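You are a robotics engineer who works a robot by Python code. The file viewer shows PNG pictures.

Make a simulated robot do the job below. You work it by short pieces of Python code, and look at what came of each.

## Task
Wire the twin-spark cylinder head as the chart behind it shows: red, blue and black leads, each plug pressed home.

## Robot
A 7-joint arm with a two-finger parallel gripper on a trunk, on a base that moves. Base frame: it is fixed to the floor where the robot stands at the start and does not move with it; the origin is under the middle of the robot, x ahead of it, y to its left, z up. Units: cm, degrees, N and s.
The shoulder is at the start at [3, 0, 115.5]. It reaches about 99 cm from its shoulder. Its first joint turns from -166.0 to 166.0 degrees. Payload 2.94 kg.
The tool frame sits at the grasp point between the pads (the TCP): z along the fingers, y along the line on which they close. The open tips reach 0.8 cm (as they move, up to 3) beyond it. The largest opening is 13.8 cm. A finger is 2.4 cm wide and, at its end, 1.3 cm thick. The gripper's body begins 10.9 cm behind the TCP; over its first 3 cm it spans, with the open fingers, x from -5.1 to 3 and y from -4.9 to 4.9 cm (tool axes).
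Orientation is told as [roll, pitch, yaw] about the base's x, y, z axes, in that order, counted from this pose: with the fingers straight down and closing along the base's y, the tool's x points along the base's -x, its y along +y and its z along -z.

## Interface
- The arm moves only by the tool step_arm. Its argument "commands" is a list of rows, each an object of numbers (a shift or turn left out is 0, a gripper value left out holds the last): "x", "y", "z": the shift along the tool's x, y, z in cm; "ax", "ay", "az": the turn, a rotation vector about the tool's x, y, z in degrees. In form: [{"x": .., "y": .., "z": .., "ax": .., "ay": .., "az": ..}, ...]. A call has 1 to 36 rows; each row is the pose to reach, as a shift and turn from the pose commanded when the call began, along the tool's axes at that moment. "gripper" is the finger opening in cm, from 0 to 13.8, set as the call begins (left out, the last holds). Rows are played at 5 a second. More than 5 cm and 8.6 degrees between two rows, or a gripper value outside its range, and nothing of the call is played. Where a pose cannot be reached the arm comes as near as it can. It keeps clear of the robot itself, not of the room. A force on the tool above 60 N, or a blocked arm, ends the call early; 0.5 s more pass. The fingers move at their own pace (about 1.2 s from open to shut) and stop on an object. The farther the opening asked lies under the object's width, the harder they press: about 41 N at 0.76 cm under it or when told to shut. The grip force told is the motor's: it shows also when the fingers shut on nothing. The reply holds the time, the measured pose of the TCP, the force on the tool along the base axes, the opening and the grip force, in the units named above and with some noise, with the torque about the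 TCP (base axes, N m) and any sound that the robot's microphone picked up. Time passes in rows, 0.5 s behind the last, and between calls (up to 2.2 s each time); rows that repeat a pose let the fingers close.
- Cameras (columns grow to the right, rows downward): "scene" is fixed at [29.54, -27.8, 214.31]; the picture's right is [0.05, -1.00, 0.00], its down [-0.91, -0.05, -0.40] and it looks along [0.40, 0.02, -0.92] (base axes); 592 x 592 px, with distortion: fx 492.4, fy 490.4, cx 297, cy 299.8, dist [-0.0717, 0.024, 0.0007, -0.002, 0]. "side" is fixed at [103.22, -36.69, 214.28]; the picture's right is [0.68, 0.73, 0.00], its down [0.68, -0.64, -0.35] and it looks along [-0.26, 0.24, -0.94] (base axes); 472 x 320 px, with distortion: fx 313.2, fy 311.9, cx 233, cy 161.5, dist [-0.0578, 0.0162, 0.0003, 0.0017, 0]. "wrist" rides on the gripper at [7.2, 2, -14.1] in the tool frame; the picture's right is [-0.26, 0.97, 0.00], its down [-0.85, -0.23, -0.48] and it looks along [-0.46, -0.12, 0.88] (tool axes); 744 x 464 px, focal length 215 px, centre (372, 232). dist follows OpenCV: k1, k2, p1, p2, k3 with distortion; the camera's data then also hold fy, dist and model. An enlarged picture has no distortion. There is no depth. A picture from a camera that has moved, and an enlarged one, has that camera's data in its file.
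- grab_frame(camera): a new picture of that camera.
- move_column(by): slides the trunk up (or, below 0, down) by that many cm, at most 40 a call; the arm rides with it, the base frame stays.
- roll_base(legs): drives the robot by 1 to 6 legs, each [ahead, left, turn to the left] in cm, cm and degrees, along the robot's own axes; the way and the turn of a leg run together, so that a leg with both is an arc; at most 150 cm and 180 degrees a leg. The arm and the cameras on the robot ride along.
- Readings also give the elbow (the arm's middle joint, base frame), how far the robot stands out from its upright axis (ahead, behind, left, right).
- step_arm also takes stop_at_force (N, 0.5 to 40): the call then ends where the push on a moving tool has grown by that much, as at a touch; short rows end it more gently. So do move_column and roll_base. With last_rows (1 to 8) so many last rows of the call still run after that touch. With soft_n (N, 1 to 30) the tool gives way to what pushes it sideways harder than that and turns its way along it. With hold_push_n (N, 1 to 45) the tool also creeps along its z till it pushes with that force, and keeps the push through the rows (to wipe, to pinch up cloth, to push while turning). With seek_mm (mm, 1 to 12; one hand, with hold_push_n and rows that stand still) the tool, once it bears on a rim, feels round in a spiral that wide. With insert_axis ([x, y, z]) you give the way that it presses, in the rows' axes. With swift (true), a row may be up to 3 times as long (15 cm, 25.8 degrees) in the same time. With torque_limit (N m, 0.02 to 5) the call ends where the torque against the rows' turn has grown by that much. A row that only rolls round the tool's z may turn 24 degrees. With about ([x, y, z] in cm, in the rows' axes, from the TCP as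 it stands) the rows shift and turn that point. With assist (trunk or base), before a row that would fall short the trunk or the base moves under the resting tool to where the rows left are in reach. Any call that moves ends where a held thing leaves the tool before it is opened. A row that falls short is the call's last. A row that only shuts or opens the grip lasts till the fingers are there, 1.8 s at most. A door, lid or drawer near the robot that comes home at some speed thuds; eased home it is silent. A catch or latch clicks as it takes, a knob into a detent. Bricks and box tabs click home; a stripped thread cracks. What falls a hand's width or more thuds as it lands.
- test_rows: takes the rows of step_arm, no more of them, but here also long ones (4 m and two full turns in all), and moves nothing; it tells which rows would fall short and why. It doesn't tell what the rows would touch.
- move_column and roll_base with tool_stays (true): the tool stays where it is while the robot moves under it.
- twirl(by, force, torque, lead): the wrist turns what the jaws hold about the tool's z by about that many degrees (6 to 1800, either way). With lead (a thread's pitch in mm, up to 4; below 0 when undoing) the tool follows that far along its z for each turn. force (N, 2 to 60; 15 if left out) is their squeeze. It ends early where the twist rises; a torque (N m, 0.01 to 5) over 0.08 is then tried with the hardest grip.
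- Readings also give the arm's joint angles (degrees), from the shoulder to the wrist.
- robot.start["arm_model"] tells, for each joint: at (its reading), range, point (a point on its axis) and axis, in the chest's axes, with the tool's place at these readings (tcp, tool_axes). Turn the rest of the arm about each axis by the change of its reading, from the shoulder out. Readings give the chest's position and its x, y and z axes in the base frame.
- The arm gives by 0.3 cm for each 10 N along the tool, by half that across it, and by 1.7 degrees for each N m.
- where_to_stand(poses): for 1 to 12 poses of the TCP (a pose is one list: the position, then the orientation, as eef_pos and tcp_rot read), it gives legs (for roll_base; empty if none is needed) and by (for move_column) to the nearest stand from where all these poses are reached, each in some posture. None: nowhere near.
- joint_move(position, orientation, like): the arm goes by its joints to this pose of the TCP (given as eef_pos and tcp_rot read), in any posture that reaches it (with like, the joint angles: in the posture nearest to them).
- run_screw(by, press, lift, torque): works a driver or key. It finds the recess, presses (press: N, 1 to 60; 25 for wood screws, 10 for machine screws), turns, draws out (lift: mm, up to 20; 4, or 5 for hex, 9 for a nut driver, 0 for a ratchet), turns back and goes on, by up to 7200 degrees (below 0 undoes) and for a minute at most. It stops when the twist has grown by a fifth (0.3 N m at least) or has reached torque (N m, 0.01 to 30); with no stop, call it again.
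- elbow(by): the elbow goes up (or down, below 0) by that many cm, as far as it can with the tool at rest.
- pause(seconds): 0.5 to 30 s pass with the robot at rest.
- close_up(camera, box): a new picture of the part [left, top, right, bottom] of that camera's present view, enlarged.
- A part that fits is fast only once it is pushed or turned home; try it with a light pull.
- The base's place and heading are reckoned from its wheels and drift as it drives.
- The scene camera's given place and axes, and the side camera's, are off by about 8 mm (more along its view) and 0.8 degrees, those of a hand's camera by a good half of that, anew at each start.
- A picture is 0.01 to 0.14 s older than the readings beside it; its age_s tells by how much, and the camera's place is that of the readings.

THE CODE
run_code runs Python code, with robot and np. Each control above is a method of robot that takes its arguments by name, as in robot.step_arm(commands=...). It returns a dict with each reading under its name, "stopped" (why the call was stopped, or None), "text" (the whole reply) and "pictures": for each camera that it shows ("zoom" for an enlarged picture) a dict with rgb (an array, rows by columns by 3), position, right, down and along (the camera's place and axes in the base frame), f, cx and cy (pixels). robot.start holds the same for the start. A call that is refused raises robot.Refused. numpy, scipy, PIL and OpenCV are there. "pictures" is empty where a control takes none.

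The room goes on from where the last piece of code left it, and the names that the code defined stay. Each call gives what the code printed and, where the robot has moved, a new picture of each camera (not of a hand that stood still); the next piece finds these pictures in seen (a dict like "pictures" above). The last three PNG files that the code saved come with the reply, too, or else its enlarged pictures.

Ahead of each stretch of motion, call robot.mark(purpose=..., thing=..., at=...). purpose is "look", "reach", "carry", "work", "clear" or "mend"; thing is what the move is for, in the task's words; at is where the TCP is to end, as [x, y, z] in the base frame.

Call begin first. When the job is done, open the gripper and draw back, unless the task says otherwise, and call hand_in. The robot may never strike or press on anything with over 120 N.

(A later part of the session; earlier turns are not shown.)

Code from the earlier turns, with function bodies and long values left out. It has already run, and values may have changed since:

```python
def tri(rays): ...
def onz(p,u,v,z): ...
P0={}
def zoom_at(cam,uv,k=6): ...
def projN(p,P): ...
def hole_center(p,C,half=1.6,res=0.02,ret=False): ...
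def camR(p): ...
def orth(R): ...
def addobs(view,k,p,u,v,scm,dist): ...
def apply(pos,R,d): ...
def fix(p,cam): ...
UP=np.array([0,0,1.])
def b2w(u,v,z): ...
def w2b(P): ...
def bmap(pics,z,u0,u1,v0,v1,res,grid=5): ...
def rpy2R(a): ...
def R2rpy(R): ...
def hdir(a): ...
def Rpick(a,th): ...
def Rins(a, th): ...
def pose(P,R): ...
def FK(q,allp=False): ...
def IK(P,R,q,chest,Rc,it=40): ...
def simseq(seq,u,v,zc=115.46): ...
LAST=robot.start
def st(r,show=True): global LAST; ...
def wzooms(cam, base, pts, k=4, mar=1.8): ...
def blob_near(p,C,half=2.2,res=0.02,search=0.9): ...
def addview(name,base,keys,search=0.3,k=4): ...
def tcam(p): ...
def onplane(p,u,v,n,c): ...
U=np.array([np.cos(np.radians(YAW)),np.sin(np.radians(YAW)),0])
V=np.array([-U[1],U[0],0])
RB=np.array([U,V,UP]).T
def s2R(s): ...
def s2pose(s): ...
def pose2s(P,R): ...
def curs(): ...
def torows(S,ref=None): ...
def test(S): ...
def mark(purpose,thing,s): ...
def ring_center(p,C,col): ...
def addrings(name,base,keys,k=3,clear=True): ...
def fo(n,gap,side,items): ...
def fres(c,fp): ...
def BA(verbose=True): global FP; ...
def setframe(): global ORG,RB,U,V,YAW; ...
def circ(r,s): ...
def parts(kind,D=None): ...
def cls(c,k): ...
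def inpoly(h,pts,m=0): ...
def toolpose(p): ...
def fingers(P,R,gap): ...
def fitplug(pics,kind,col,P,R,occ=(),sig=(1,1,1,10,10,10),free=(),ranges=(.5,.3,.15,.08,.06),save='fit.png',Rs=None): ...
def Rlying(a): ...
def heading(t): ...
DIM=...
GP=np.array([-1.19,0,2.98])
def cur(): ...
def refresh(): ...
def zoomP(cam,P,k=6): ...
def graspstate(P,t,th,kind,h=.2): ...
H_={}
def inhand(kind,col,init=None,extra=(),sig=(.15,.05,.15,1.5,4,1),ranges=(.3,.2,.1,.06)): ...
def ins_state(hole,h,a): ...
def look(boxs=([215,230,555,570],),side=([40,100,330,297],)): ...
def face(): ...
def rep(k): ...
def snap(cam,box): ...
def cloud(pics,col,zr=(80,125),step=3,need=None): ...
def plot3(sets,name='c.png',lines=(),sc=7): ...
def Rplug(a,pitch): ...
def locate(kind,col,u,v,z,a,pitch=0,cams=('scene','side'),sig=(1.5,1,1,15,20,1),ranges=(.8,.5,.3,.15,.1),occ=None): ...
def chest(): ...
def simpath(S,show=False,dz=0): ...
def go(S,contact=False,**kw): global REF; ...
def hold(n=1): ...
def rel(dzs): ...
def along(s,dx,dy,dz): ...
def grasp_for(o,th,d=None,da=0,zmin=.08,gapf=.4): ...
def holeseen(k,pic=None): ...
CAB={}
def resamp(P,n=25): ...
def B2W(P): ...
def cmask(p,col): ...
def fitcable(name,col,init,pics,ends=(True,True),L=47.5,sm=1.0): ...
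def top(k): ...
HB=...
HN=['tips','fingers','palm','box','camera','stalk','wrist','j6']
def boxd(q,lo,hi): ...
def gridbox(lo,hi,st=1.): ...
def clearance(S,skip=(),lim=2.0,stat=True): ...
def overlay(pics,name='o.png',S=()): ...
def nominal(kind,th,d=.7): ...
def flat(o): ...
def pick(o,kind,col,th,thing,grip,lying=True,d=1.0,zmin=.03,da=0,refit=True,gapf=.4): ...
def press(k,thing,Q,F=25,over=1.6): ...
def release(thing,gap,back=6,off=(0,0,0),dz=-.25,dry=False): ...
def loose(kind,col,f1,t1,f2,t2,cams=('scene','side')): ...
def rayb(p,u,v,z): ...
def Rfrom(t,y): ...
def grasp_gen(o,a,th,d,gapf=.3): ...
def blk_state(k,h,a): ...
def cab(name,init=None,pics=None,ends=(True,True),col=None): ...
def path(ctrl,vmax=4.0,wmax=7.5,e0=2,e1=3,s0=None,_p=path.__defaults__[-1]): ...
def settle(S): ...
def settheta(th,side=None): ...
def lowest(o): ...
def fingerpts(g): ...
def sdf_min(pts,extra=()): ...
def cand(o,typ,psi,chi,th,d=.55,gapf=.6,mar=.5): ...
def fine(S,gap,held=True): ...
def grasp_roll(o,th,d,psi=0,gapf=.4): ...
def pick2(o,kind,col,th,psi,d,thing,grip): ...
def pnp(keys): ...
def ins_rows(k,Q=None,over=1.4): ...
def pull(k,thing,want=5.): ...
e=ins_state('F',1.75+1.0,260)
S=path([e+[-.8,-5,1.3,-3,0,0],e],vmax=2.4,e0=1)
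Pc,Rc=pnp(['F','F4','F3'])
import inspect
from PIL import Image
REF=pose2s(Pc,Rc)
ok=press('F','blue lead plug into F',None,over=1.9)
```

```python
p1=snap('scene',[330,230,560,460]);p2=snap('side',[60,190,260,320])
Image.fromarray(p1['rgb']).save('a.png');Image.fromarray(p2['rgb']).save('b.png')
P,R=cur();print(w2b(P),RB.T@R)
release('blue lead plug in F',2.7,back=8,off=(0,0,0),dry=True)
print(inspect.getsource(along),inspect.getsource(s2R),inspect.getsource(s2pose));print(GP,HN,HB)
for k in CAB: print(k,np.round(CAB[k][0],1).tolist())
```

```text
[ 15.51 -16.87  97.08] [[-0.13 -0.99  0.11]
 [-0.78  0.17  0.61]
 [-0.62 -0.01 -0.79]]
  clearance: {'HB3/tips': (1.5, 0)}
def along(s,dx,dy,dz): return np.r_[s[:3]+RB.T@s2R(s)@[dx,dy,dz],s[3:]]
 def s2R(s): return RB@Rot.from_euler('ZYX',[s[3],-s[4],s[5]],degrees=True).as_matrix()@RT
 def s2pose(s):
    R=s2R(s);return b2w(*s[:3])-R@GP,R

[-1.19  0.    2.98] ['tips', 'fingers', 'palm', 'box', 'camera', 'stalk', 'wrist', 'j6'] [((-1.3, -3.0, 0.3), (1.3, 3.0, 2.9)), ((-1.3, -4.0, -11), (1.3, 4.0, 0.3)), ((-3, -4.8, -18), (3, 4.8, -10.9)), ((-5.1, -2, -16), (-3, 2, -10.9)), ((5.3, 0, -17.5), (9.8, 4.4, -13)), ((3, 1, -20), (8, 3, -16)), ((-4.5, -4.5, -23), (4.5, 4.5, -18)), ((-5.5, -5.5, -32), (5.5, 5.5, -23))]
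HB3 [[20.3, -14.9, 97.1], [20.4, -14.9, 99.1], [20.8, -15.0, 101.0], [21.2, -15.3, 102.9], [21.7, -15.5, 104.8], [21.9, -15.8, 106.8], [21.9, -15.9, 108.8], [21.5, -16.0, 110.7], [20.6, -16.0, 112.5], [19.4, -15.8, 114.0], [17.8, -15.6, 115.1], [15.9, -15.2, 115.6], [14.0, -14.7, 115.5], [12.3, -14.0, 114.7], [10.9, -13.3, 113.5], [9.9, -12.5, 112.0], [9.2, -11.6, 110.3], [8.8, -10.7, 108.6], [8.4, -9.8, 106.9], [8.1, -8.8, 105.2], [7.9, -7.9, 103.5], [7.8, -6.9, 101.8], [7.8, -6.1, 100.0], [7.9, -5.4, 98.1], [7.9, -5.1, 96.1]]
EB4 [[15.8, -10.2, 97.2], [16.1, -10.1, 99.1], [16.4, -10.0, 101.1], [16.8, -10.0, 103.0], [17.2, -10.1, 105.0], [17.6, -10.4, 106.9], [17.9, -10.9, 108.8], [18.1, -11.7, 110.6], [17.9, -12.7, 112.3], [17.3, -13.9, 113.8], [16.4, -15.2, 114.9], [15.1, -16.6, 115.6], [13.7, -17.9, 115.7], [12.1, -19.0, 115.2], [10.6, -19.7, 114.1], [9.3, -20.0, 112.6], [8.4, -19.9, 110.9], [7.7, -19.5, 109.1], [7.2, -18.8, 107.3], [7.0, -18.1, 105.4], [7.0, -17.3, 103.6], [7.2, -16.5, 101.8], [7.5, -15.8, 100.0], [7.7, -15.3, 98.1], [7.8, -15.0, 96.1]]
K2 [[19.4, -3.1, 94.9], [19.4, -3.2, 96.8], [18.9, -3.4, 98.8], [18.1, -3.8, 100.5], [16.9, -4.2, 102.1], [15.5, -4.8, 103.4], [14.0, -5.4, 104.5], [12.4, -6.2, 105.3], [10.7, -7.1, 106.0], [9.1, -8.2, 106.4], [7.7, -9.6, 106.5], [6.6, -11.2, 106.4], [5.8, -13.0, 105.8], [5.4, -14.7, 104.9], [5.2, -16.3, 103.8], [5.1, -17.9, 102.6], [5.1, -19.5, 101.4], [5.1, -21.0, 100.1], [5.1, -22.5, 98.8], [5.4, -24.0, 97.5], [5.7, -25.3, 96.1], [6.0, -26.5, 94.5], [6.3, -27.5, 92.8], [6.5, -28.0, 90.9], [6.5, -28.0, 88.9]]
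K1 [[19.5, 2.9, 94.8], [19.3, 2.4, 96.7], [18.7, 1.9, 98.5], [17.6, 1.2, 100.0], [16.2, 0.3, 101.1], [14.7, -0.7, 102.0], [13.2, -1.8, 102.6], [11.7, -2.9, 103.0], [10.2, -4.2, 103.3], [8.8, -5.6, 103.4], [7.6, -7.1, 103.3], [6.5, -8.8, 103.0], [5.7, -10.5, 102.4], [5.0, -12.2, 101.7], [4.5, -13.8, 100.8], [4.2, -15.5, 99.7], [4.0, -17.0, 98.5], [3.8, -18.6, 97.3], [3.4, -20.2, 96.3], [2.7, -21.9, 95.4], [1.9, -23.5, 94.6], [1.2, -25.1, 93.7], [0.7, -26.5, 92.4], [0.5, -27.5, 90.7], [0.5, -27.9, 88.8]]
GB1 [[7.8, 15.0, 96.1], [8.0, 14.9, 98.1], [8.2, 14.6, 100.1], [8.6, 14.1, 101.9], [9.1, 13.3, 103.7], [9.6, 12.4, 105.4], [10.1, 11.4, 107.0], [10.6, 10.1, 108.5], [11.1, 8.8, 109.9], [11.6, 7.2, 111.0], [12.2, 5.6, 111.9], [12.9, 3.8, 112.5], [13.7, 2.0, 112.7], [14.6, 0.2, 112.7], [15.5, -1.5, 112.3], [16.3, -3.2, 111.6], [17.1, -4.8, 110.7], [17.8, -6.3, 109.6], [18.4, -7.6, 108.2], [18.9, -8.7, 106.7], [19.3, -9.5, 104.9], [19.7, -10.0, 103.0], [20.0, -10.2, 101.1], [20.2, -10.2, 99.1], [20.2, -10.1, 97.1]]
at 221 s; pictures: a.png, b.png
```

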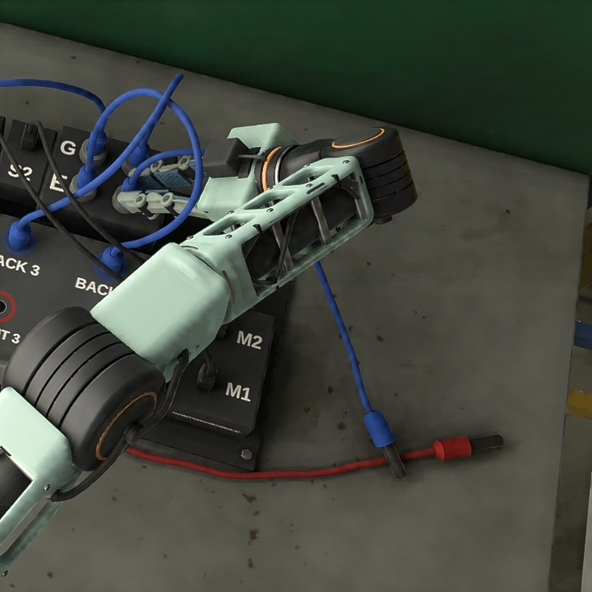

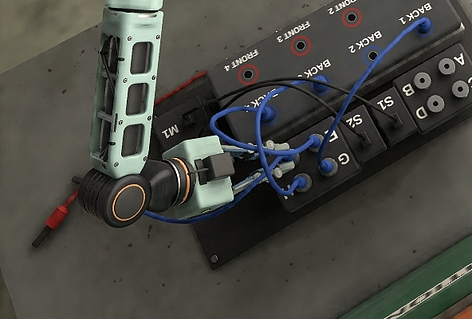

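```python
n0=REF+[0,0,-.3,0,0,0]
S=np.vstack([[n0,n0],path([along(n0,0,0,-5),along(n0,0,0,-10)+[0,-1,0,0,2,0],along(n0,0,0,-12)+[-2,-6,-.5,0,8,0]],s0=n0,vmax=2.5,e0=1,e1=2)])
print(len(S),S[-1]);clearance(S[2:],stat=True);simpath(S)
print(robot.test_rows(commands=torows(S,s2pose(REF)))['text'])
```

```text
11 [ 12.56 -27.43 104.49 260.91 -30.94   0.96]
  clearance: {'HB3/tips': (1.6, 0), 'packR/tips': (1.5, 0)}
  ik end [  38.   77.  -28.    3.   57.  112. -111.] worst err 1.6 min margin 1 elbow [-19. -20. 125.]
would fall short: row 9, 10, 11 (row 9: the arm is stretched; short by 2.3 cm and 2.0 degrees; no clear posture reaches the last pose from here; it does with the base 10.0 cm ahead and 0.0 to the left; it does with the tool turned by [-5.0, -12.0, -8.0] degrees about the base axes; with assist the robot looks for a place from which the rows are in reach)
at 221 s; pictures: scene, wrist, side
```

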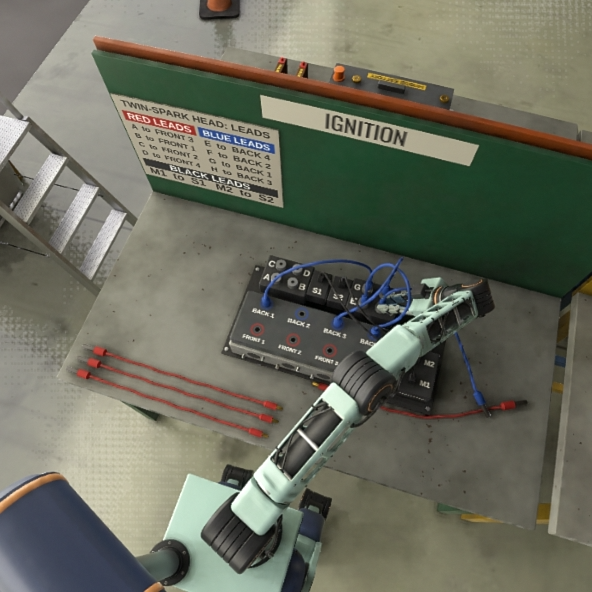

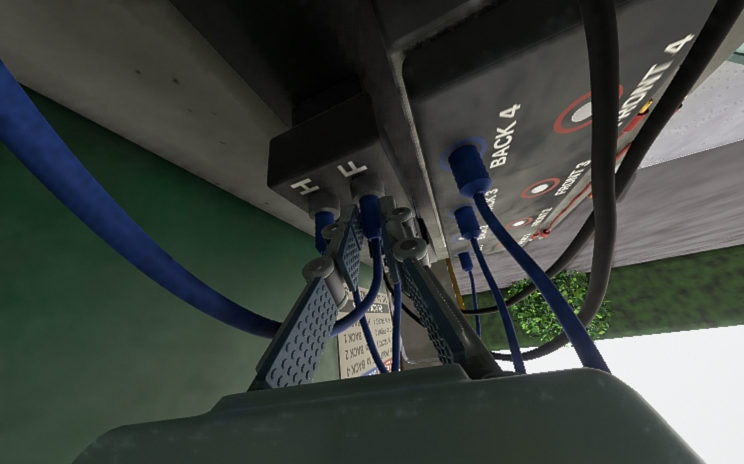

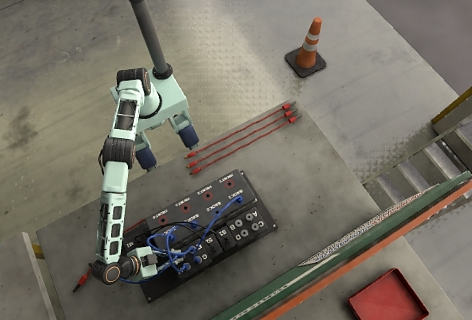

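```python
for c2,c3 in [([0,-1,0,-4,3,0],[-3,-6,-.5,-18,14,0]),([0,-1.5,0,-6,4,0],[-4,-7,-.5,-25,20,0])]:
    S=np.vstack([[n0,n0],path([along(n0,0,0,-5),along(n0,0,0,-9)+c2,along(n0,0,0,-11)+c3],s0=n0,vmax=2.5,e0=1,e1=2)])
    print(len(S),S[-1]);clearance(S[2:],stat=True);simpath(S)
    print(robot.test_rows(commands=torows(S,s2pose(REF)))['text'])
```

```text
11 [ 11.67 -26.81 103.71 242.91 -24.94   0.96]
  clearance: {'HB3/tips': (1.6, 0), 'packR/tips': (1.5, 0)}
  ik end [  25.   53.  -27.   53.   45.   86. -113.] worst err 0.0 min margin 21 elbow [-20. -14. 135.]
every row is in reach
11 [ 10.67 -27.81 103.71 235.91 -18.94   0.96]
  clearance: {'HB3/tips': (1.6, 0), 'packR/tips': (1.5, 0)}
  ik end [  21.   49.  -31.   60.   42.   81. -107.] worst err 0.0 min margin 22 elbow [-20. -12. 137.]
every row is in reach
at 221 s; pictures: scene, wrist, side
```

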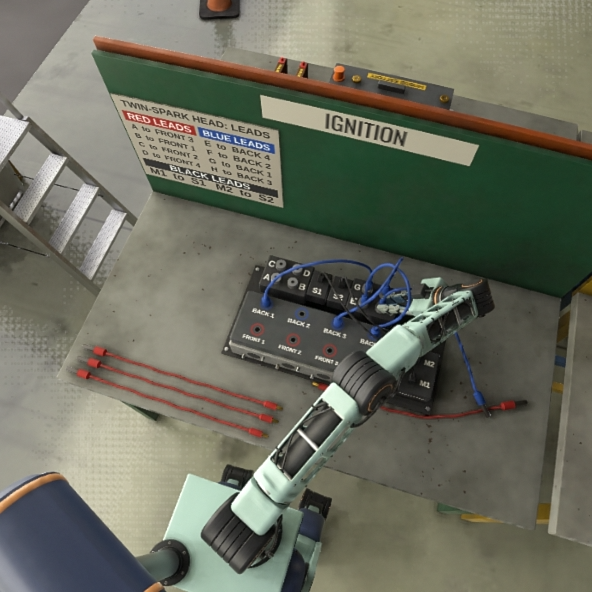

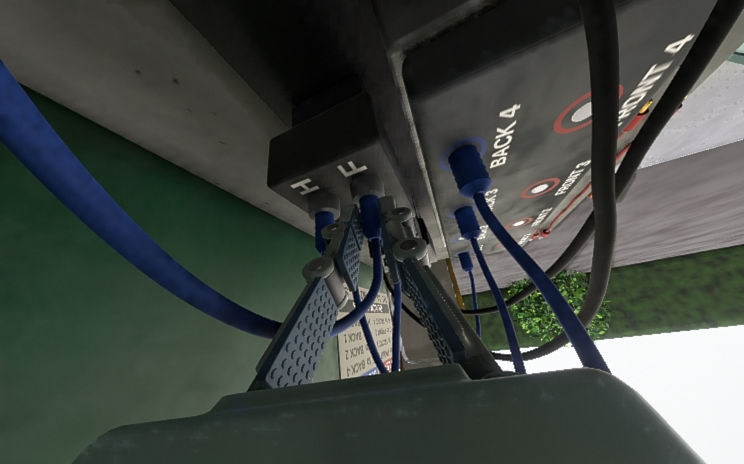

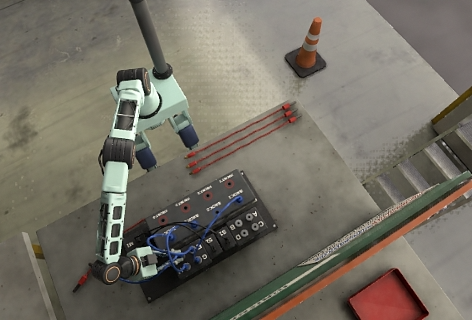

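```python
mark('clear','blue lead plug in F',S[-1]);r=go(S,gripper=2.8)
p1=snap('scene',[330,230,560,460]);p2=snap('side',[40,170,260,320])
Image.fromarray(p1['rgb']).save('a.png');Image.fromarray(p2['rgb']).save('b.png')
```

```text
t 223.6 stop None | bench [  9.51 -29.16 106.03] rot [-1.0, -18.1, 41.8] F [0.2, -0.1, -0.2] T [-0.01, -0.03, 0.01] gap 2.81 0.1 q [19.6, 48.8, -31.8, 60.9, 42.2, 80.1, -107.2]
   > joints allow a turn about the tool's z of: [290.0, -70.0]
   now [ 10.75 -27.77 103.44 235.65 -18.15   0.94] err [ 0.08  0.04 -0.27 -0.26  0.79 -0.02]
at 224 s; pictures: scene, wrist, side, a.png, b.png
```

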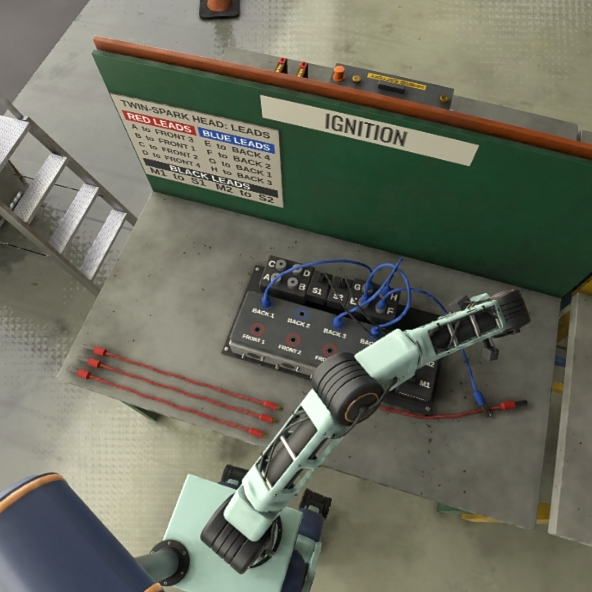

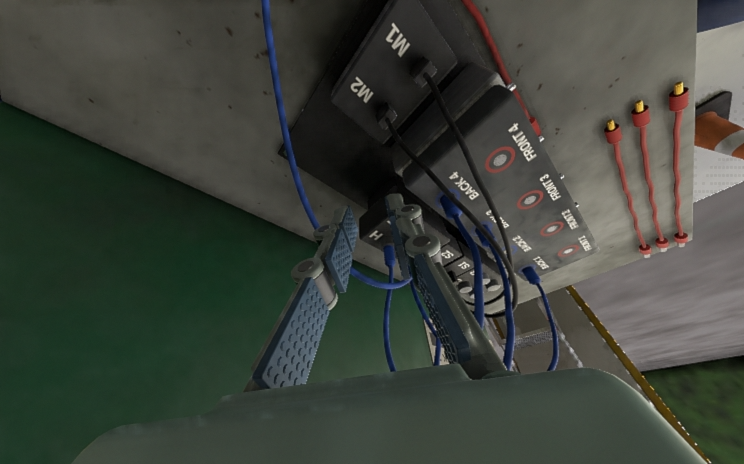

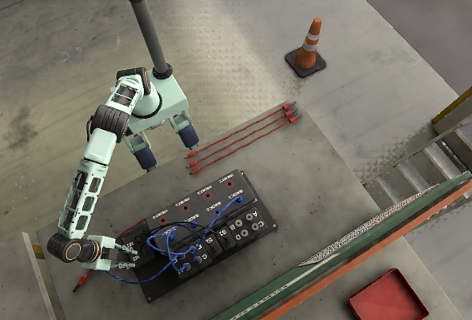

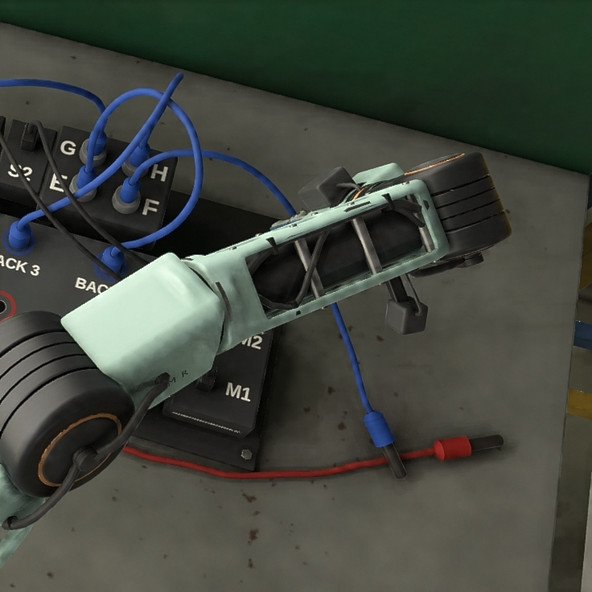

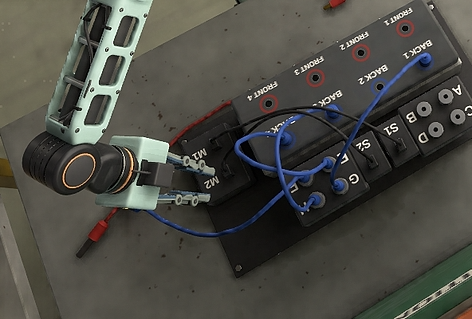

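```python
z=snap('scene',[450,375,540,430]);Image.fromarray(z['rgb']).save('a.png')
print(w2b(onz(p1,385,444,81.2)),w2b(onz(p1,401,474,81.0)),w2b(onz(p1,372,414,81.2)))
print(w2b(onz(p1,469,445,81.1)),w2b(onz(p1,503,440,81.0)))
f=w2b(onz(p1,385,444,81.15));t=w2b(onz(p1,401,474,81.15))
o=locate('boot','b',*f,np.degrees(np.arctan2(t[1]-f[1],t[0]-f[0]))%360,0,cams=('scene',),sig=(.1,1,1,10,3,1),ranges=(.6,.4,.25,.12,.1))
f=w2b(onz(p1,469,445,81.12));t=w2b(onz(p1,503,440,81.12))
oR=locate('boot','r',*f,np.degrees(np.arctan2(t[1]-f[1],t[0]-f[0]))%360,0,cams=('scene','side'),sig=(.1,1,1,10,3,1),ranges=(.6,.4,.25,.12,.1))
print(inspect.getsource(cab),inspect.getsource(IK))
```

```text
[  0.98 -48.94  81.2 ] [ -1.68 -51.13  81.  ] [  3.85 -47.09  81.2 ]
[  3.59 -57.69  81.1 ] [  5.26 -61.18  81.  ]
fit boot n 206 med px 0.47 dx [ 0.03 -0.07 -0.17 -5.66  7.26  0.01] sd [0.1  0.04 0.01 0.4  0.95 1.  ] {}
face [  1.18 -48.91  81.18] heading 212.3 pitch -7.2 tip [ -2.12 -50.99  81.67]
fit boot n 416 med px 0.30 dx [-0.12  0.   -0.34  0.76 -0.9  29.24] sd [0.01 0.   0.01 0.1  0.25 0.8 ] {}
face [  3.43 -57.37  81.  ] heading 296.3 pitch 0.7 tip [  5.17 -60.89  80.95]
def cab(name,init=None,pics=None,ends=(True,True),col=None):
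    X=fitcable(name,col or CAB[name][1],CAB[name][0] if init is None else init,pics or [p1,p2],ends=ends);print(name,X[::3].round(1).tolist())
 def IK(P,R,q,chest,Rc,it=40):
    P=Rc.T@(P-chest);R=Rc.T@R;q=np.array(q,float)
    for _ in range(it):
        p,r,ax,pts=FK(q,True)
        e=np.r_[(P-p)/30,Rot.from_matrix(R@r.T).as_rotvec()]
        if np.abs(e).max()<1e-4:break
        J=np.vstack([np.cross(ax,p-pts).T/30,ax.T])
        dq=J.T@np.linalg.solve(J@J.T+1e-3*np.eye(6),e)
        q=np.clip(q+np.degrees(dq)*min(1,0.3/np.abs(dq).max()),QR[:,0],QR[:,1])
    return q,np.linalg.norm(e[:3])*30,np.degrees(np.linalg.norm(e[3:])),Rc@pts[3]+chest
at 224 s; pictures: a.png, fit.png
```

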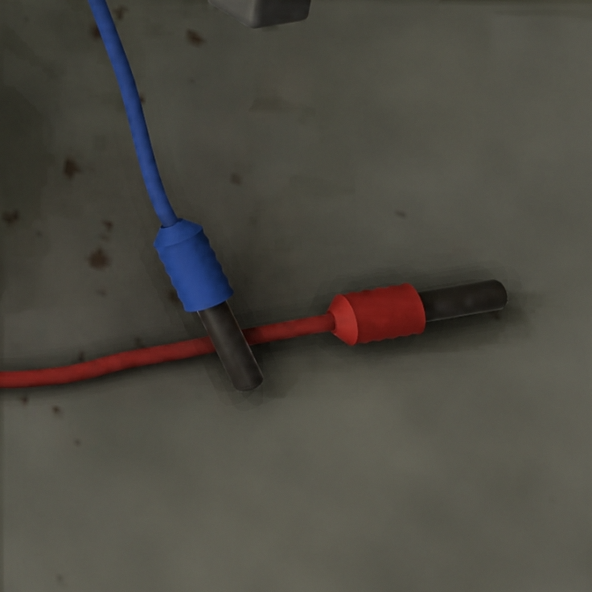

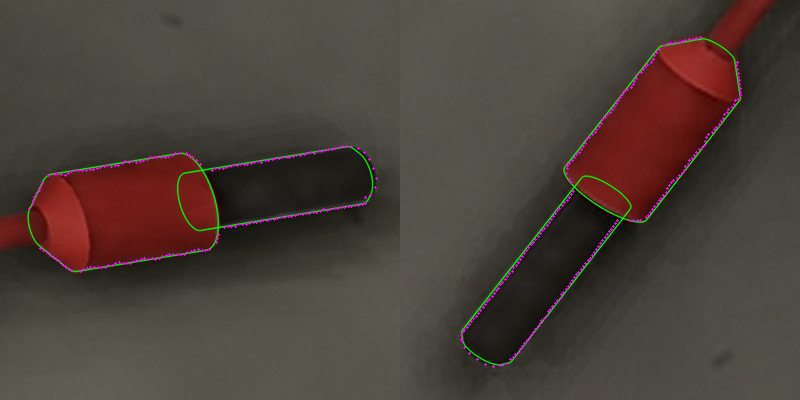

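```python
print(LAST['text'])
c,Rc_=chest();print(w2b(c))
def ikerr(s,du=0,dv=0,dz=0,q=None):
    c,Rc_=chest();P,R=s2pose(s);q=np.array(LAST['joint angles']) if q is None else q
    q,e1,e2,el=IK(P,R,q,c+du*U+dv*V+dz*UP,Rc_,it=100);return e1+e2/3,q
import io,contextlib
def quiet(f,*a,**k):
    with contextlib.redirect_stdout(io.StringIO()): return f(*a,**k)
for th in (35,42,50):
  for da in (0,12,24):
    row=[]
    for psi in (-12,0,12):
        oo=(o[0],Rplug(heading(o[1][:,2])+da,0));g=grasp_roll(oo,th,.9,psi)
        e,q=ikerr(g);e2,q2=ikerr(g,dz=-12);row.append((round(e,1),round(q[3]),round(e2,1),round(q2[3])))
    print(th,da,row)
```

```text
clock: 223.6
eef_pos: [73.32, -58.59, 106.03]
tcp_rot: [-1.0, -18.1, 41.8]
wrist_force: [0.2, -0.1, -0.2]
ft_torque: [-0.01, -0.03, 0.01]
finger_gap: 2.81
finger_force: 0.1
joint angles: [19.6, 48.8, -31.8, 60.9, 42.2, 80.1, -107.2]
elbow: [48.95, -34.04, 137.04]
joints allow a turn about the tool's z of: [290.0, -70.0]
trunk travel left (down, up): [-37.7, 7.7]
robot x, y, heading: [23.14, -16.0, -14.0]
stands out: [62.6, 28.3, 28.3, 41.9]
chest position: [22.74, -15.9, 115.61]
chest axes: [[0.9711, -0.2387, -0.0001], [0.2387, 0.9711, 0.0001], [0.0001, -0.0001, 1.0]]
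[-49.79   0.25 115.61]
35 0 [(np.float64(8.2), 27, np.float64(7.8), 27), (np.float64(4.2), 2, np.float64(3.7), 2), (np.float64(0.0), 21, np.float64(0.0), 30)]
35 12 [(np.float64(5.8), 9, np.float64(4.6), 27), (np.float64(0.6), 17, np.float64(0.0), 18), (np.float64(0.0), 51, np.float64(0.0), 54)]
35 24 [(np.float64(2.0), 2, np.float64(1.2), 21), (np.float64(0.0), 46, np.float64(0.0), 50), (np.float64(0.0), 67, np.float64(0.0), 69)]
42 0 [(np.float64(9.4), 27, np.float64(8.6), 27), (np.float64(5.8), 2, np.float64(4.9), 2), (np.float64(1.9), 21, np.float64(0.8), 20)]
42 12 [(np.float64(5.6), 28, np.float64(4.9), 27), (np.float64(1.8), 19, np.float64(0.7), 5), (np.float64(0.0), 42, np.float64(0.0), 49)]
42 24 [(np.float64(2.1), 3, np.float64(1.0), 2), (np.float64(0.0), 43, np.float64(0.0), 48), (np.float64(0.0), 63, np.float64(0.0), 67)]
50 0 [(np.float64(10.6), 27, np.float64(9.4), 27), (np.float64(7.6), 2, np.float64(6.3), 2), (np.float64(4.3), 19, np.float64(2.9), 19)]
50 12 [(np.float64(6.9), 2, np.float64(5.2), 27), (np.float64(3.2), 19, np.float64(1.8), 4), (np.float64(0.0), 26, np.float64(0.0), 40)]
50 24 [(np.float64(2.6), 7, np.float64(0.8), 5), (np.float64(0.0), 37, np.float64(0.0), 46), (np.float64(0.0), 57, np.float64(0.0), 63)]
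at 224 s; pictures: none, as the robot has not moved
```

```python
for pit,zz in ((12,81.6),(22,82.2)):
    f=w2b(onz(p1,385,444,zz));t=w2b(onz(p1,401,474,zz-3.93*np.sin(np.radians(pit))))
    o2=locate('boot','b',*f,np.degrees(np.arctan2(t[1]-f[1],t[0]-f[0]))%360,pit,cams=('scene',),sig=(.3,1,1,10,6,1),ranges=(.6,.4,.25,.12,.1))
z=snap('side',[65,255,125,300]);Image.fromarray(z['rgb']).save('a.png')
z2=snap('scene',[465,385,505,425]);Image.fromarray(z2['rgb']).save('b.png')
```

```text
fit boot n 203 med px 0.44 dx [-0.11 -0.13 -0.12 -1.71 -3.66 -0.56] sd [0.25 0.11 0.05 0.43 0.93 1.21] {}
face [  1.04 -48.82  81.52] heading 221.9 pitch 15.6 tip [ -1.77 -51.35  80.46]
fit boot n 199 med px 0.40 dx [  0.44   0.12  -0.32  -5.59   3.33 -15.32] sd [0.58 0.27 0.25 0.67 1.12 1.97] {}
face [  0.67 -48.47  82.73] heading 223.0 pitch 17.9 tip [ -2.06 -51.02  81.52]
at 224 s; pictures: fit.png, a.png, b.png
```

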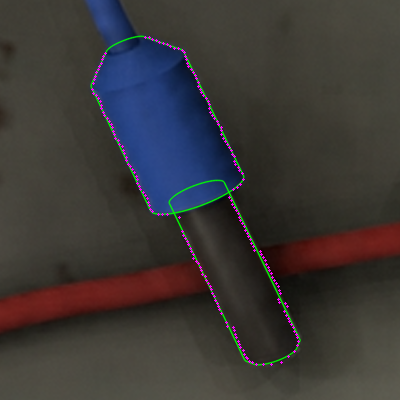

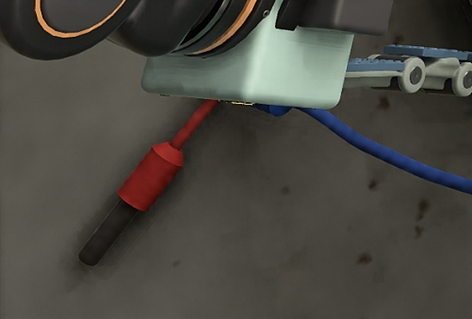

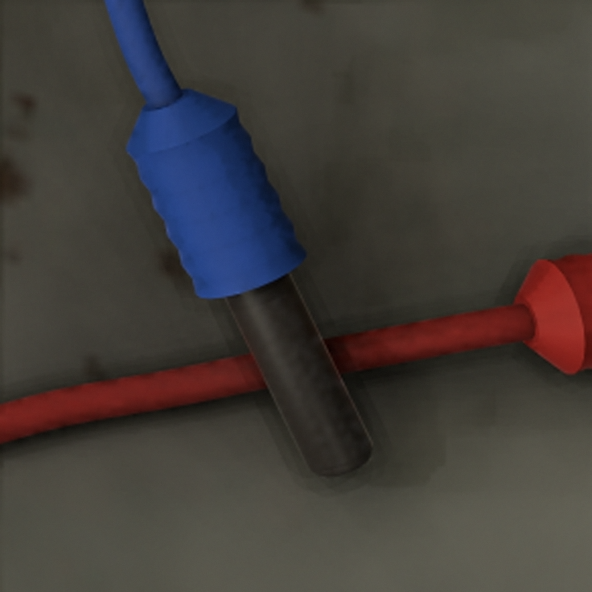

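```python
o=(b2w(.88,-48.68,82.1),Rplug(222.5,18))
X=np.array([[15.8,-14.9,97.2],[16.5,-15.3,101],[19,-19,103.5],[21,-25,101],[20,-32,96],[15,-39,90],[8,-44,85.5],[3.3,-46.5,83.2]])
pw=seen['wrist'] if False else None
for th in (45,50,53):
    for psi in (8,15,22):
        g=grasp_roll(o,th,1.0,psi);e,q=ikerr(g);hv=along(g,0,0,-3)+[0,0,3,0,0,0];e2,q2=ikerr(hv)
        print(th,psi,g,'err %.1f q4 %.0f | hover err %.1f q4 %.0f'%(e,q[3],e2,q2[3]),quiet(fine,[g],3.0,False),quiet(clearance,[g,hv]))
```

```text
45 8 [  2.67 -47.23  81.81 216.18  26.58   8.51] err 0.0 q4 47 | hover err 0.0 q4 48 1.5 {}
45 15 [  2.75 -47.32  81.83 210.8   25.54  15.83] err 0.0 q4 58 | hover err 0.0 q4 60 1.2 {}
45 22 [  2.81 -47.42  81.87 205.66  23.89  22.93] err 0.0 q4 66 | hover err 0.0 q4 69 0.9 {}
50 8 [  2.56 -47.33  81.76 215.32  31.52   8.93] err 0.0 q4 42 | hover err 0.0 q4 43 1.4 {}
50 15 [  2.64 -47.42  81.78 209.22  30.34  16.57] err 0.0 q4 53 | hover err 0.0 q4 54 1.1 {}
50 22 [  2.71 -47.51  81.82 203.44  28.48  23.91] err 0.0 q4 61 | hover err 0.0 q4 63 0.9 {}
53 8 [  2.49 -47.39  81.73 214.75  34.48   9.24] err 0.0 q4 38 | hover err 0.0 q4 39 1.4 {}
53 15 [  2.57 -47.48  81.75 208.2   33.21  17.11] err 0.0 q4 49 | hover err 0.0 q4 51 1.1 {}
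53 22 [  2.64 -47.58  81.79 202.02  31.22  24.62] err 0.0 q4 57 | hover err 0.0 q4 59 0.8 {}
at 224 s; pictures: none, as the robot has not moved
```

```python
pw=snap('wrist',[0,0,744,464]) 
```

```text
at 224 s; pictures: 530_zoom.png
```

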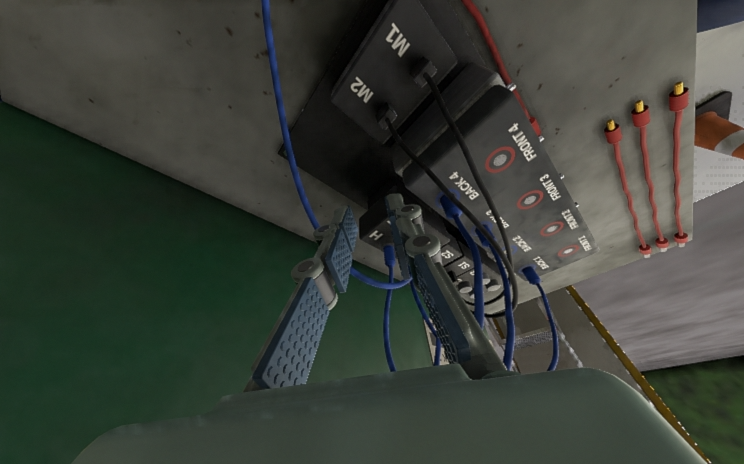

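```python
p1=snap('scene',[330,230,560,460]);p2=snap('side',[40,170,260,320])
X=np.array([[15.8,-14.9,97.2],[16.3,-15.5,100.5],[18,-19,102.5],[20,-25,100],[19,-32,94],[14,-39,88],[8,-43.5,84.5],[3.1,-46.7,83.1]])
cab('FB2',X,[p1,p2,pw],ends=(True,False),col='b')
for k in ('HB3','EB4','K1','K2'): cab(k,pics=[p1,p2,pw])
overlay([p1,p2])
g=grasp_roll(o,52,1.0,9);hv=along(g,0,0,-3)+[0,0,3,0,0,0]
S=settle(path([np.r_[8,-35,102,228,0,4],np.r_[hv[:3]+[1.5,2,6],216,28,9],hv],vmax=3.5,e0=1,e1=2))
print(len(S),hv);clearance(S);simpath(S);print(robot.test_rows(commands=torows(S,s2pose(REF)))['text'])
```

```text
FB2 [[15.8, -14.9, 97.2], [17.3, -17.5, 102.1], [18.6, -23.1, 102.7], [18.3, -28.3, 99.8], [16.8, -32.7, 96.2], [14.0, -36.7, 92.8], [10.7, -40.1, 89.1], [7.7, -43.3, 85.1], [4.2, -46.3, 81.4]]
HB3 [[20.3, -14.9, 97.1], [21.8, -15.5, 102.8], [22.1, -15.9, 108.7], [19.5, -15.9, 113.9], [14.1, -14.7, 115.4], [10.1, -12.6, 111.8], [8.6, -10.1, 106.7], [8.0, -7.0, 101.7], [7.9, -5.1, 96.1]]
EB4 [[15.9, -10.1, 97.1], [20.0, -9.9, 101.1], [19.0, -9.9, 106.7], [17.0, -13.8, 110.5], [14.0, -18.0, 113.3], [9.1, -20.3, 112.1], [7.3, -19.0, 106.8], [7.6, -16.0, 101.8], [7.9, -15.0, 96.1]]
K1 [[19.4, 2.9, 94.8], [17.6, 1.3, 99.9], [13.0, -1.7, 102.2], [8.8, -5.8, 103.0], [5.8, -10.7, 101.9], [3.9, -15.9, 99.7], [2.7, -21.2, 97.4], [1.3, -25.9, 94.1], [0.5, -28.0, 88.8]]
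K2 [[19.3, -3.1, 94.9], [17.2, -4.0, 100.4], [13.7, -5.7, 104.9], [8.9, -8.5, 106.3], [6.0, -13.6, 105.6], [5.7, -19.2, 103.6], [6.3, -23.9, 99.9], [6.7, -27.0, 94.9], [6.5, -28.0, 89.0]]
11 [  3.57 -46.03  87.21 214.01  33.36  10.26]
  clearance: {}
  ik end [ 12.  80. -54.  42.  19.  73. -73.] worst err 0.0 min margin 36 elbow [-12. -10. 120.]
every row is in reach
at 224 s; pictures: scene, wrist, side, o.png
```

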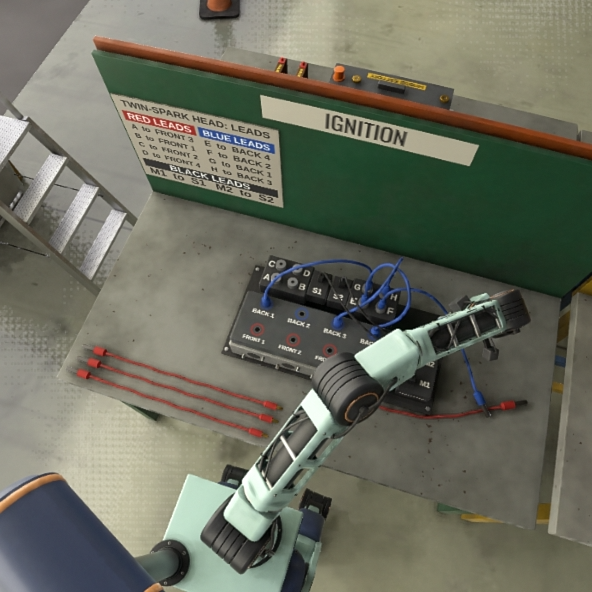

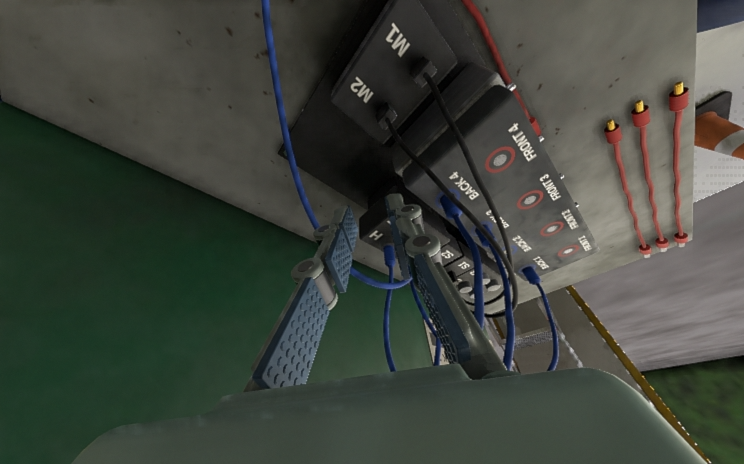

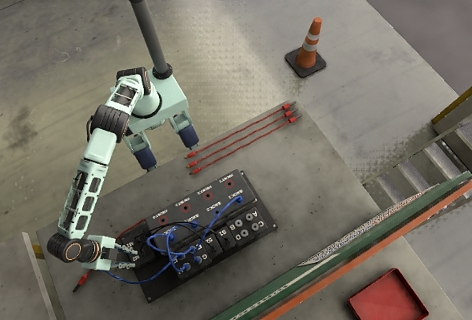

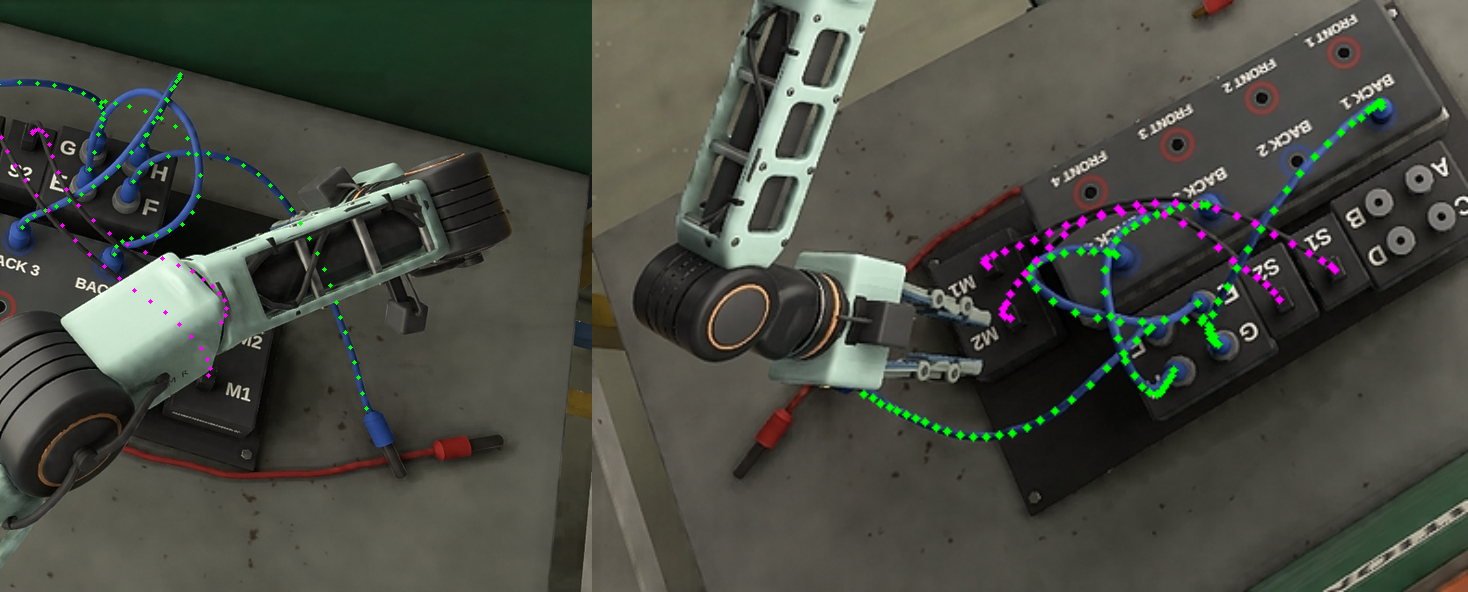

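```python
CAB['EB4']=(np.array([[15.8,-10.2,97.2],[16.1,-10.1,99.1],[16.4,-10.0,101.1],[16.8,-10.0,103.0],[17.2,-10.1,105.0],[17.6,-10.4,106.9],[17.9,-10.9,108.8],[18.1,-11.7,110.6],[17.9,-12.7,112.3],[17.3,-13.9,113.8],[16.4,-15.2,114.9],[15.1,-16.6,115.6],[13.7,-17.9,115.7],[12.1,-19.0,115.2],[10.6,-19.7,114.1],[9.3,-20.0,112.6],[8.4,-19.9,110.9],[7.7,-19.5,109.1],[7.2,-18.8,107.3],[7.0,-18.1,105.4],[7.0,-17.3,103.6],[7.2,-16.5,101.8],[7.5,-15.8,100.0],[7.7,-15.3,98.1],[7.8,-15.0,96.1]]),'b')
def armclear(S,skip=()):
    q=np.array(LAST['joint angles']);c,Rc=chest();best={}
    for i,s in enumerate(S):
        P,R=s2pose(s);q,e1,e2,el=IK(P,R,q,c,Rc);pts=[w2b(Rc@p+c) for p in FK(q,True)[3]]
        a,b=pts[3],pts[5]
        for k,(X,_) in CAB.items():
            if k in skip: continue
            t=((X-a)@(b-a)/((b-a)@(b-a))).clip(0,1);d=np.linalg.norm(X-a-t[:,None]*(b-a),axis=1).min()
            if d<best.get(k,(12,))[0]: best[k]=(round(float(d),1),i)
    print('  forearm axis to cables',best,'end elbow',a.round(0),'wrist',b.round(0))
armclear(np.vstack([S,g]))
```

```text
forearm axis to cables {'EB4': (7.5, 10), 'K2': (9.8, 11), 'FB2': (11.2, 11)} end elbow [-13. -11. 117.] wrist [ 12. -34. 107.]
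at 224 s; pictures: none, as the robot has not moved
```

```python
mark('reach','blue lead boot (lead from F)',hv);r=go(S,gripper=3.1)
t=o[1][:,2]
o=locate('boot','b',*w2b(o[0]),heading(t),18,cams=('wrist','scene'),ranges=(.8,.6,.4,.25,.12,.08),sig=(.5,.6,.6,6,5,1))
```

```text
t 226.0 stop None | bench [  3.79 -45.17  90.47] rot [-10.1, 33.3, 20.6] F [0.2, -1.0, -0.9] T [0.01, 0.01, 0.0] gap 3.13 0.0 q [11.9, 79.8, -54.2, 42.9, 19.7, 72.4, -73.7]
   > joints allow a turn about the tool's z of: [250.0, -110.0]
   now [  3.67 -45.98  87.32 214.38  33.24  10.14] err [ 0.09  0.05  0.12  0.37 -0.13 -0.12]
fit boot n 292 med px 0.51 dx [-0.98 -0.45  0.38 -0.13  3.03  0.07] sd [0.02 0.01 0.01 0.12 0.39 0.99] {}
face [  1.14 -49.05  81.05] heading 222.4 pitch 15.0 tip [ -1.66 -51.6   80.03]
at 226 s; pictures: scene, wrist, side, fit.png
```

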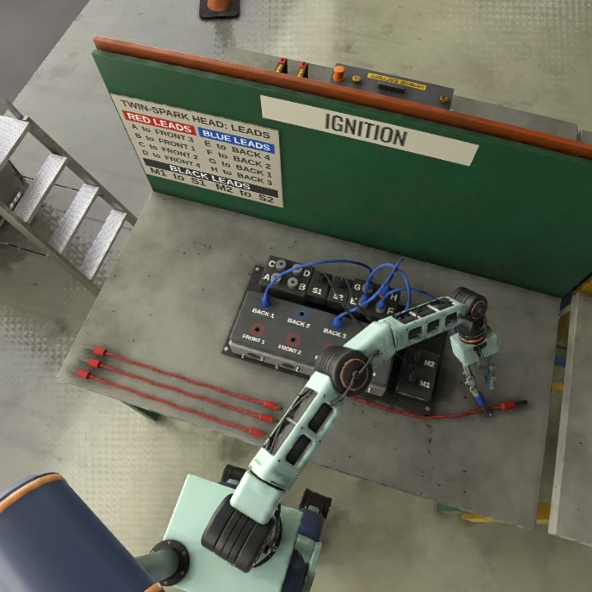

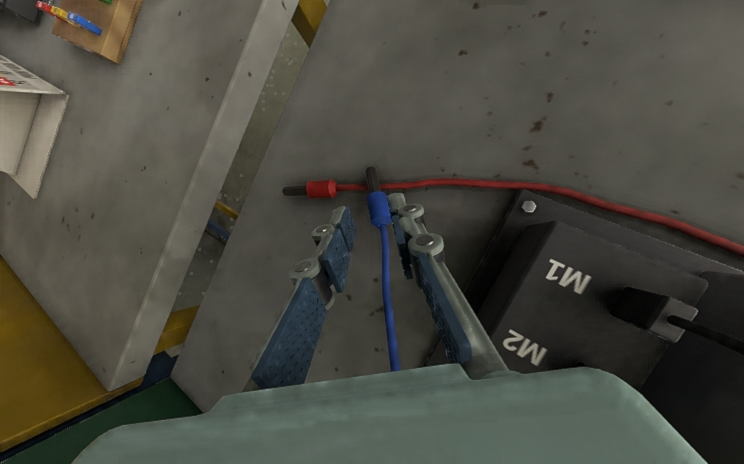

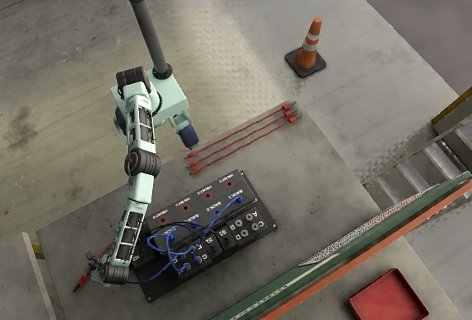

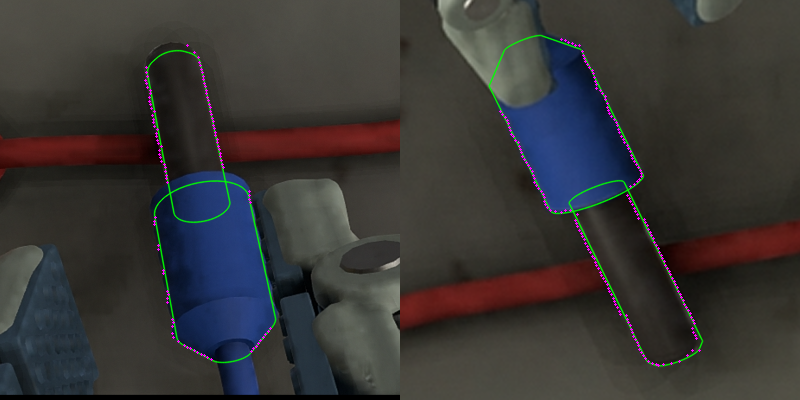

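```python
o=locate('boot','b',.6,-49.0,82.0,222,17,cams=('wrist',),ranges=(.6,.4,.25,.12,.08),sig=(.4,.5,.5,5,4,1))
```

```text
fit boot n 115 med px 0.31 dx [ 0.06 -0.15 -0.6   1.49 -1.02 -0.4 ] sd [0.03 0.01 0.02 0.08 0.25 1.1 ] {}
face [  1.11 -48.74  82.23] heading 223.6 pitch 18.0 tip [ -1.6  -51.31  81.01]
at 226 s; pictures: fit.png
```

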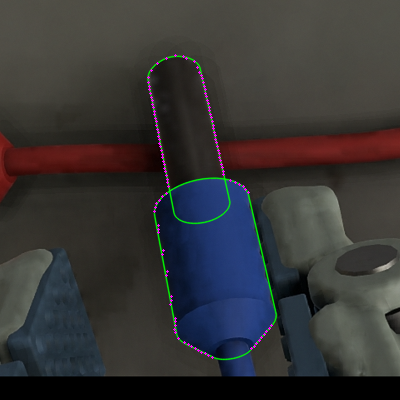

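```python
oh=pick2(o,'boot','b',52,9,1.0,'blue lead boot (lead from F)',1.0)
```

```text
fit boot n 111 med px 0.26 dx [ 0.    0.    0.   -0.03 -0.03 -0.27] sd [0.03 0.01 0.02 0.08 0.22 1.04] {}
face [  1.11 -48.74  82.23] heading 223.5 pitch 18.0 tip [ -1.6  -51.31  81.01]
[(6.4, 0), (5.2, 0), (3.9, 0), (2.7, 0), (1.9, 0), (1.5, 0)]
t 227.6 stop None | bench [  2.92 -46.54  84.97] rot [-9.9, 33.4, 21.1] F [-0.5, 0.5, 0.4] T [0.0, -0.01, 0.03] gap 3.13 0.1 q [14.1, 84.4, -52.5, 41.4, 19.7, 68.5, -72.5]
   > joints allow a turn about the tool's z of: [250.0, -110.0]
   now [  2.76 -47.25  81.84 215.1   33.32   9.84] err [ 0.03  0.16 -0.03  0.05 -0.   -0.41]
t 228.5 stop None | bench [  2.92 -46.54  84.98] rot [-9.9, 33.2, 21.1] F [0.2, -0.1, 0.3] T [0.0, -0.01, 0.01] gap 2.11 40.1 q [14.1, 84.4, -52.4, 41.3, 19.7, 68.5, -72.5]
   > mean force: [-0.22, 0.14, -0.17]
   > joints allow a turn about the tool's z of: [250.0, -110.0]
   now [  2.76 -47.25  81.85 215.09  33.31   9.85] err [ 0.02  0.16 -0.02  0.04 -0.01 -0.4 ]
fit boot n 86 med px 0.33 dx [-0.03  0.14 -0.02 -1.13 -0.17 -0.41] sd [0.01 0.   0.03 0.83 0.29 1.06] {}
in hand [0.82 0.03 3.89] tip [3.24 0.05 6.99] theta 52.2 side 0.4 | world face [  1.05 -48.61  82.21] tip [ -1.69 -51.15  80.98]
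at 229 s; pictures: scene, wrist, side, fit.png
```

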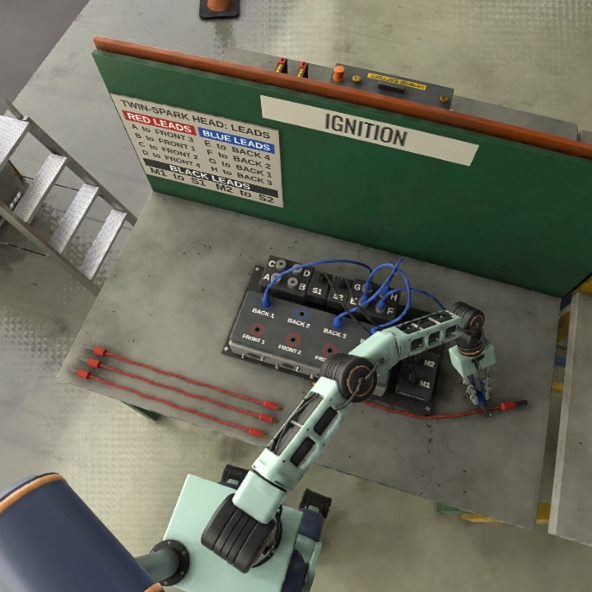

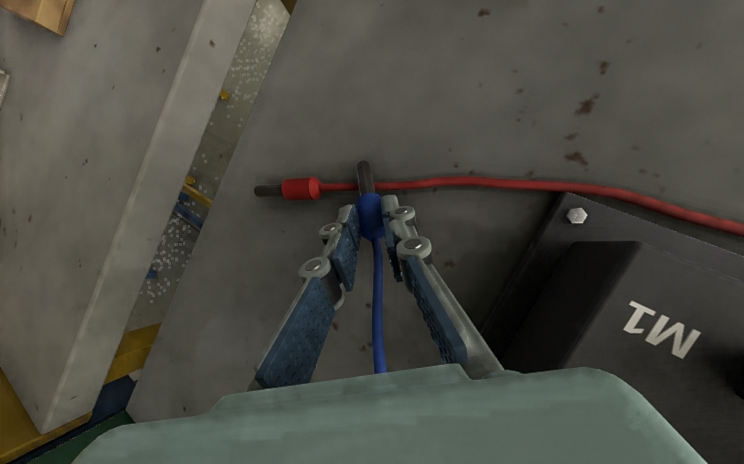

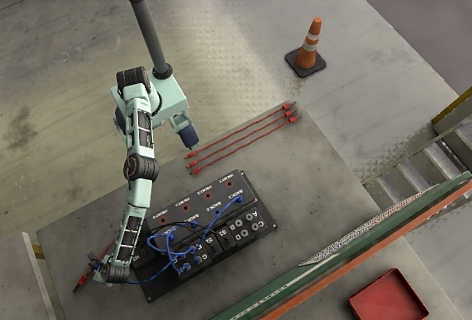

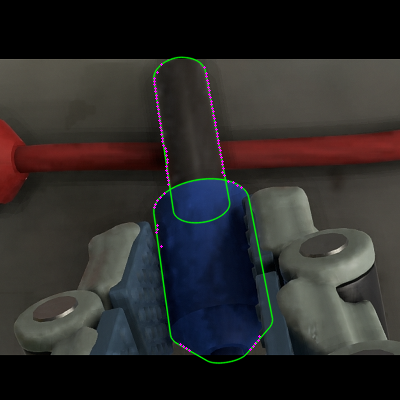

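```python
e=ins_state('B2',3.93+1.0,155);print(e)
ctrl=[np.r_[2.5,-46.5,90,214,28,8],np.r_[-4,-40,101,208,10,4],np.r_[-11,-24,107,188,-8,0],np.r_[-8,-5,107,160,-25,0],e+[-3,0,5,0,3,0],e+[0,0,2,0,0,0],e]
S=settle(path(ctrl,vmax=3.6,e0=2,e1=3));print(len(S))
clearance(S,skip=('FB2',));fine(S[::2],2.1);simpath(S);armclear(S,skip=('FB2',))
def tipclear(S,skip=()):
    best={}
    for i,s in enumerate(S):
        P,R=s2pose(s);f=w2b(P+R@H_['p']);t=RB.T@R@H_['r'][:,2];pts=f+np.linspace(-3,DIM[H_['kind']]['Lp'],8)[:,None]*t
        for k,(X,_) in CAB.items():
            if k in skip: continue
            d=np.linalg.norm(resamp(X,80)[:,None]-pts[None],axis=2).min()
            if d<best.get(k,(6,))[0]: best[k]=(round(float(d),1),i)
    print('  plug axis to cables',best)
tipclear(S,('FB2',))
print(robot.test_rows(commands=torows(S,s2pose(REF)))['text'])
```

```text
[  8.74   4.55  99.39 155.28 -37.84   0.46]
26
  clearance: {}
[(1.5, 0), (6.6, 0), (11.0, 3), (13.1, 3), (14.8, 2), (12.8, 2), (11.7, 2), (11.0, 2), (9.3, 2), (7.7, 2), (6.2, 2), (3.4, 2), (1.0, 2)]
  ik end [-40.  22. -25. 122. -60.  19.  99.] worst err 0.0 min margin 12 elbow [-33.  10. 148.]
  forearm axis to cables {'EB4': (8.1, 0), 'K2': (11.1, 0)} end elbow [-33.  10. 148.] wrist [ -9.  13. 122.]
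  plug axis to cables {}
every row is in reach
at 229 s; pictures: scene, wrist, side
```

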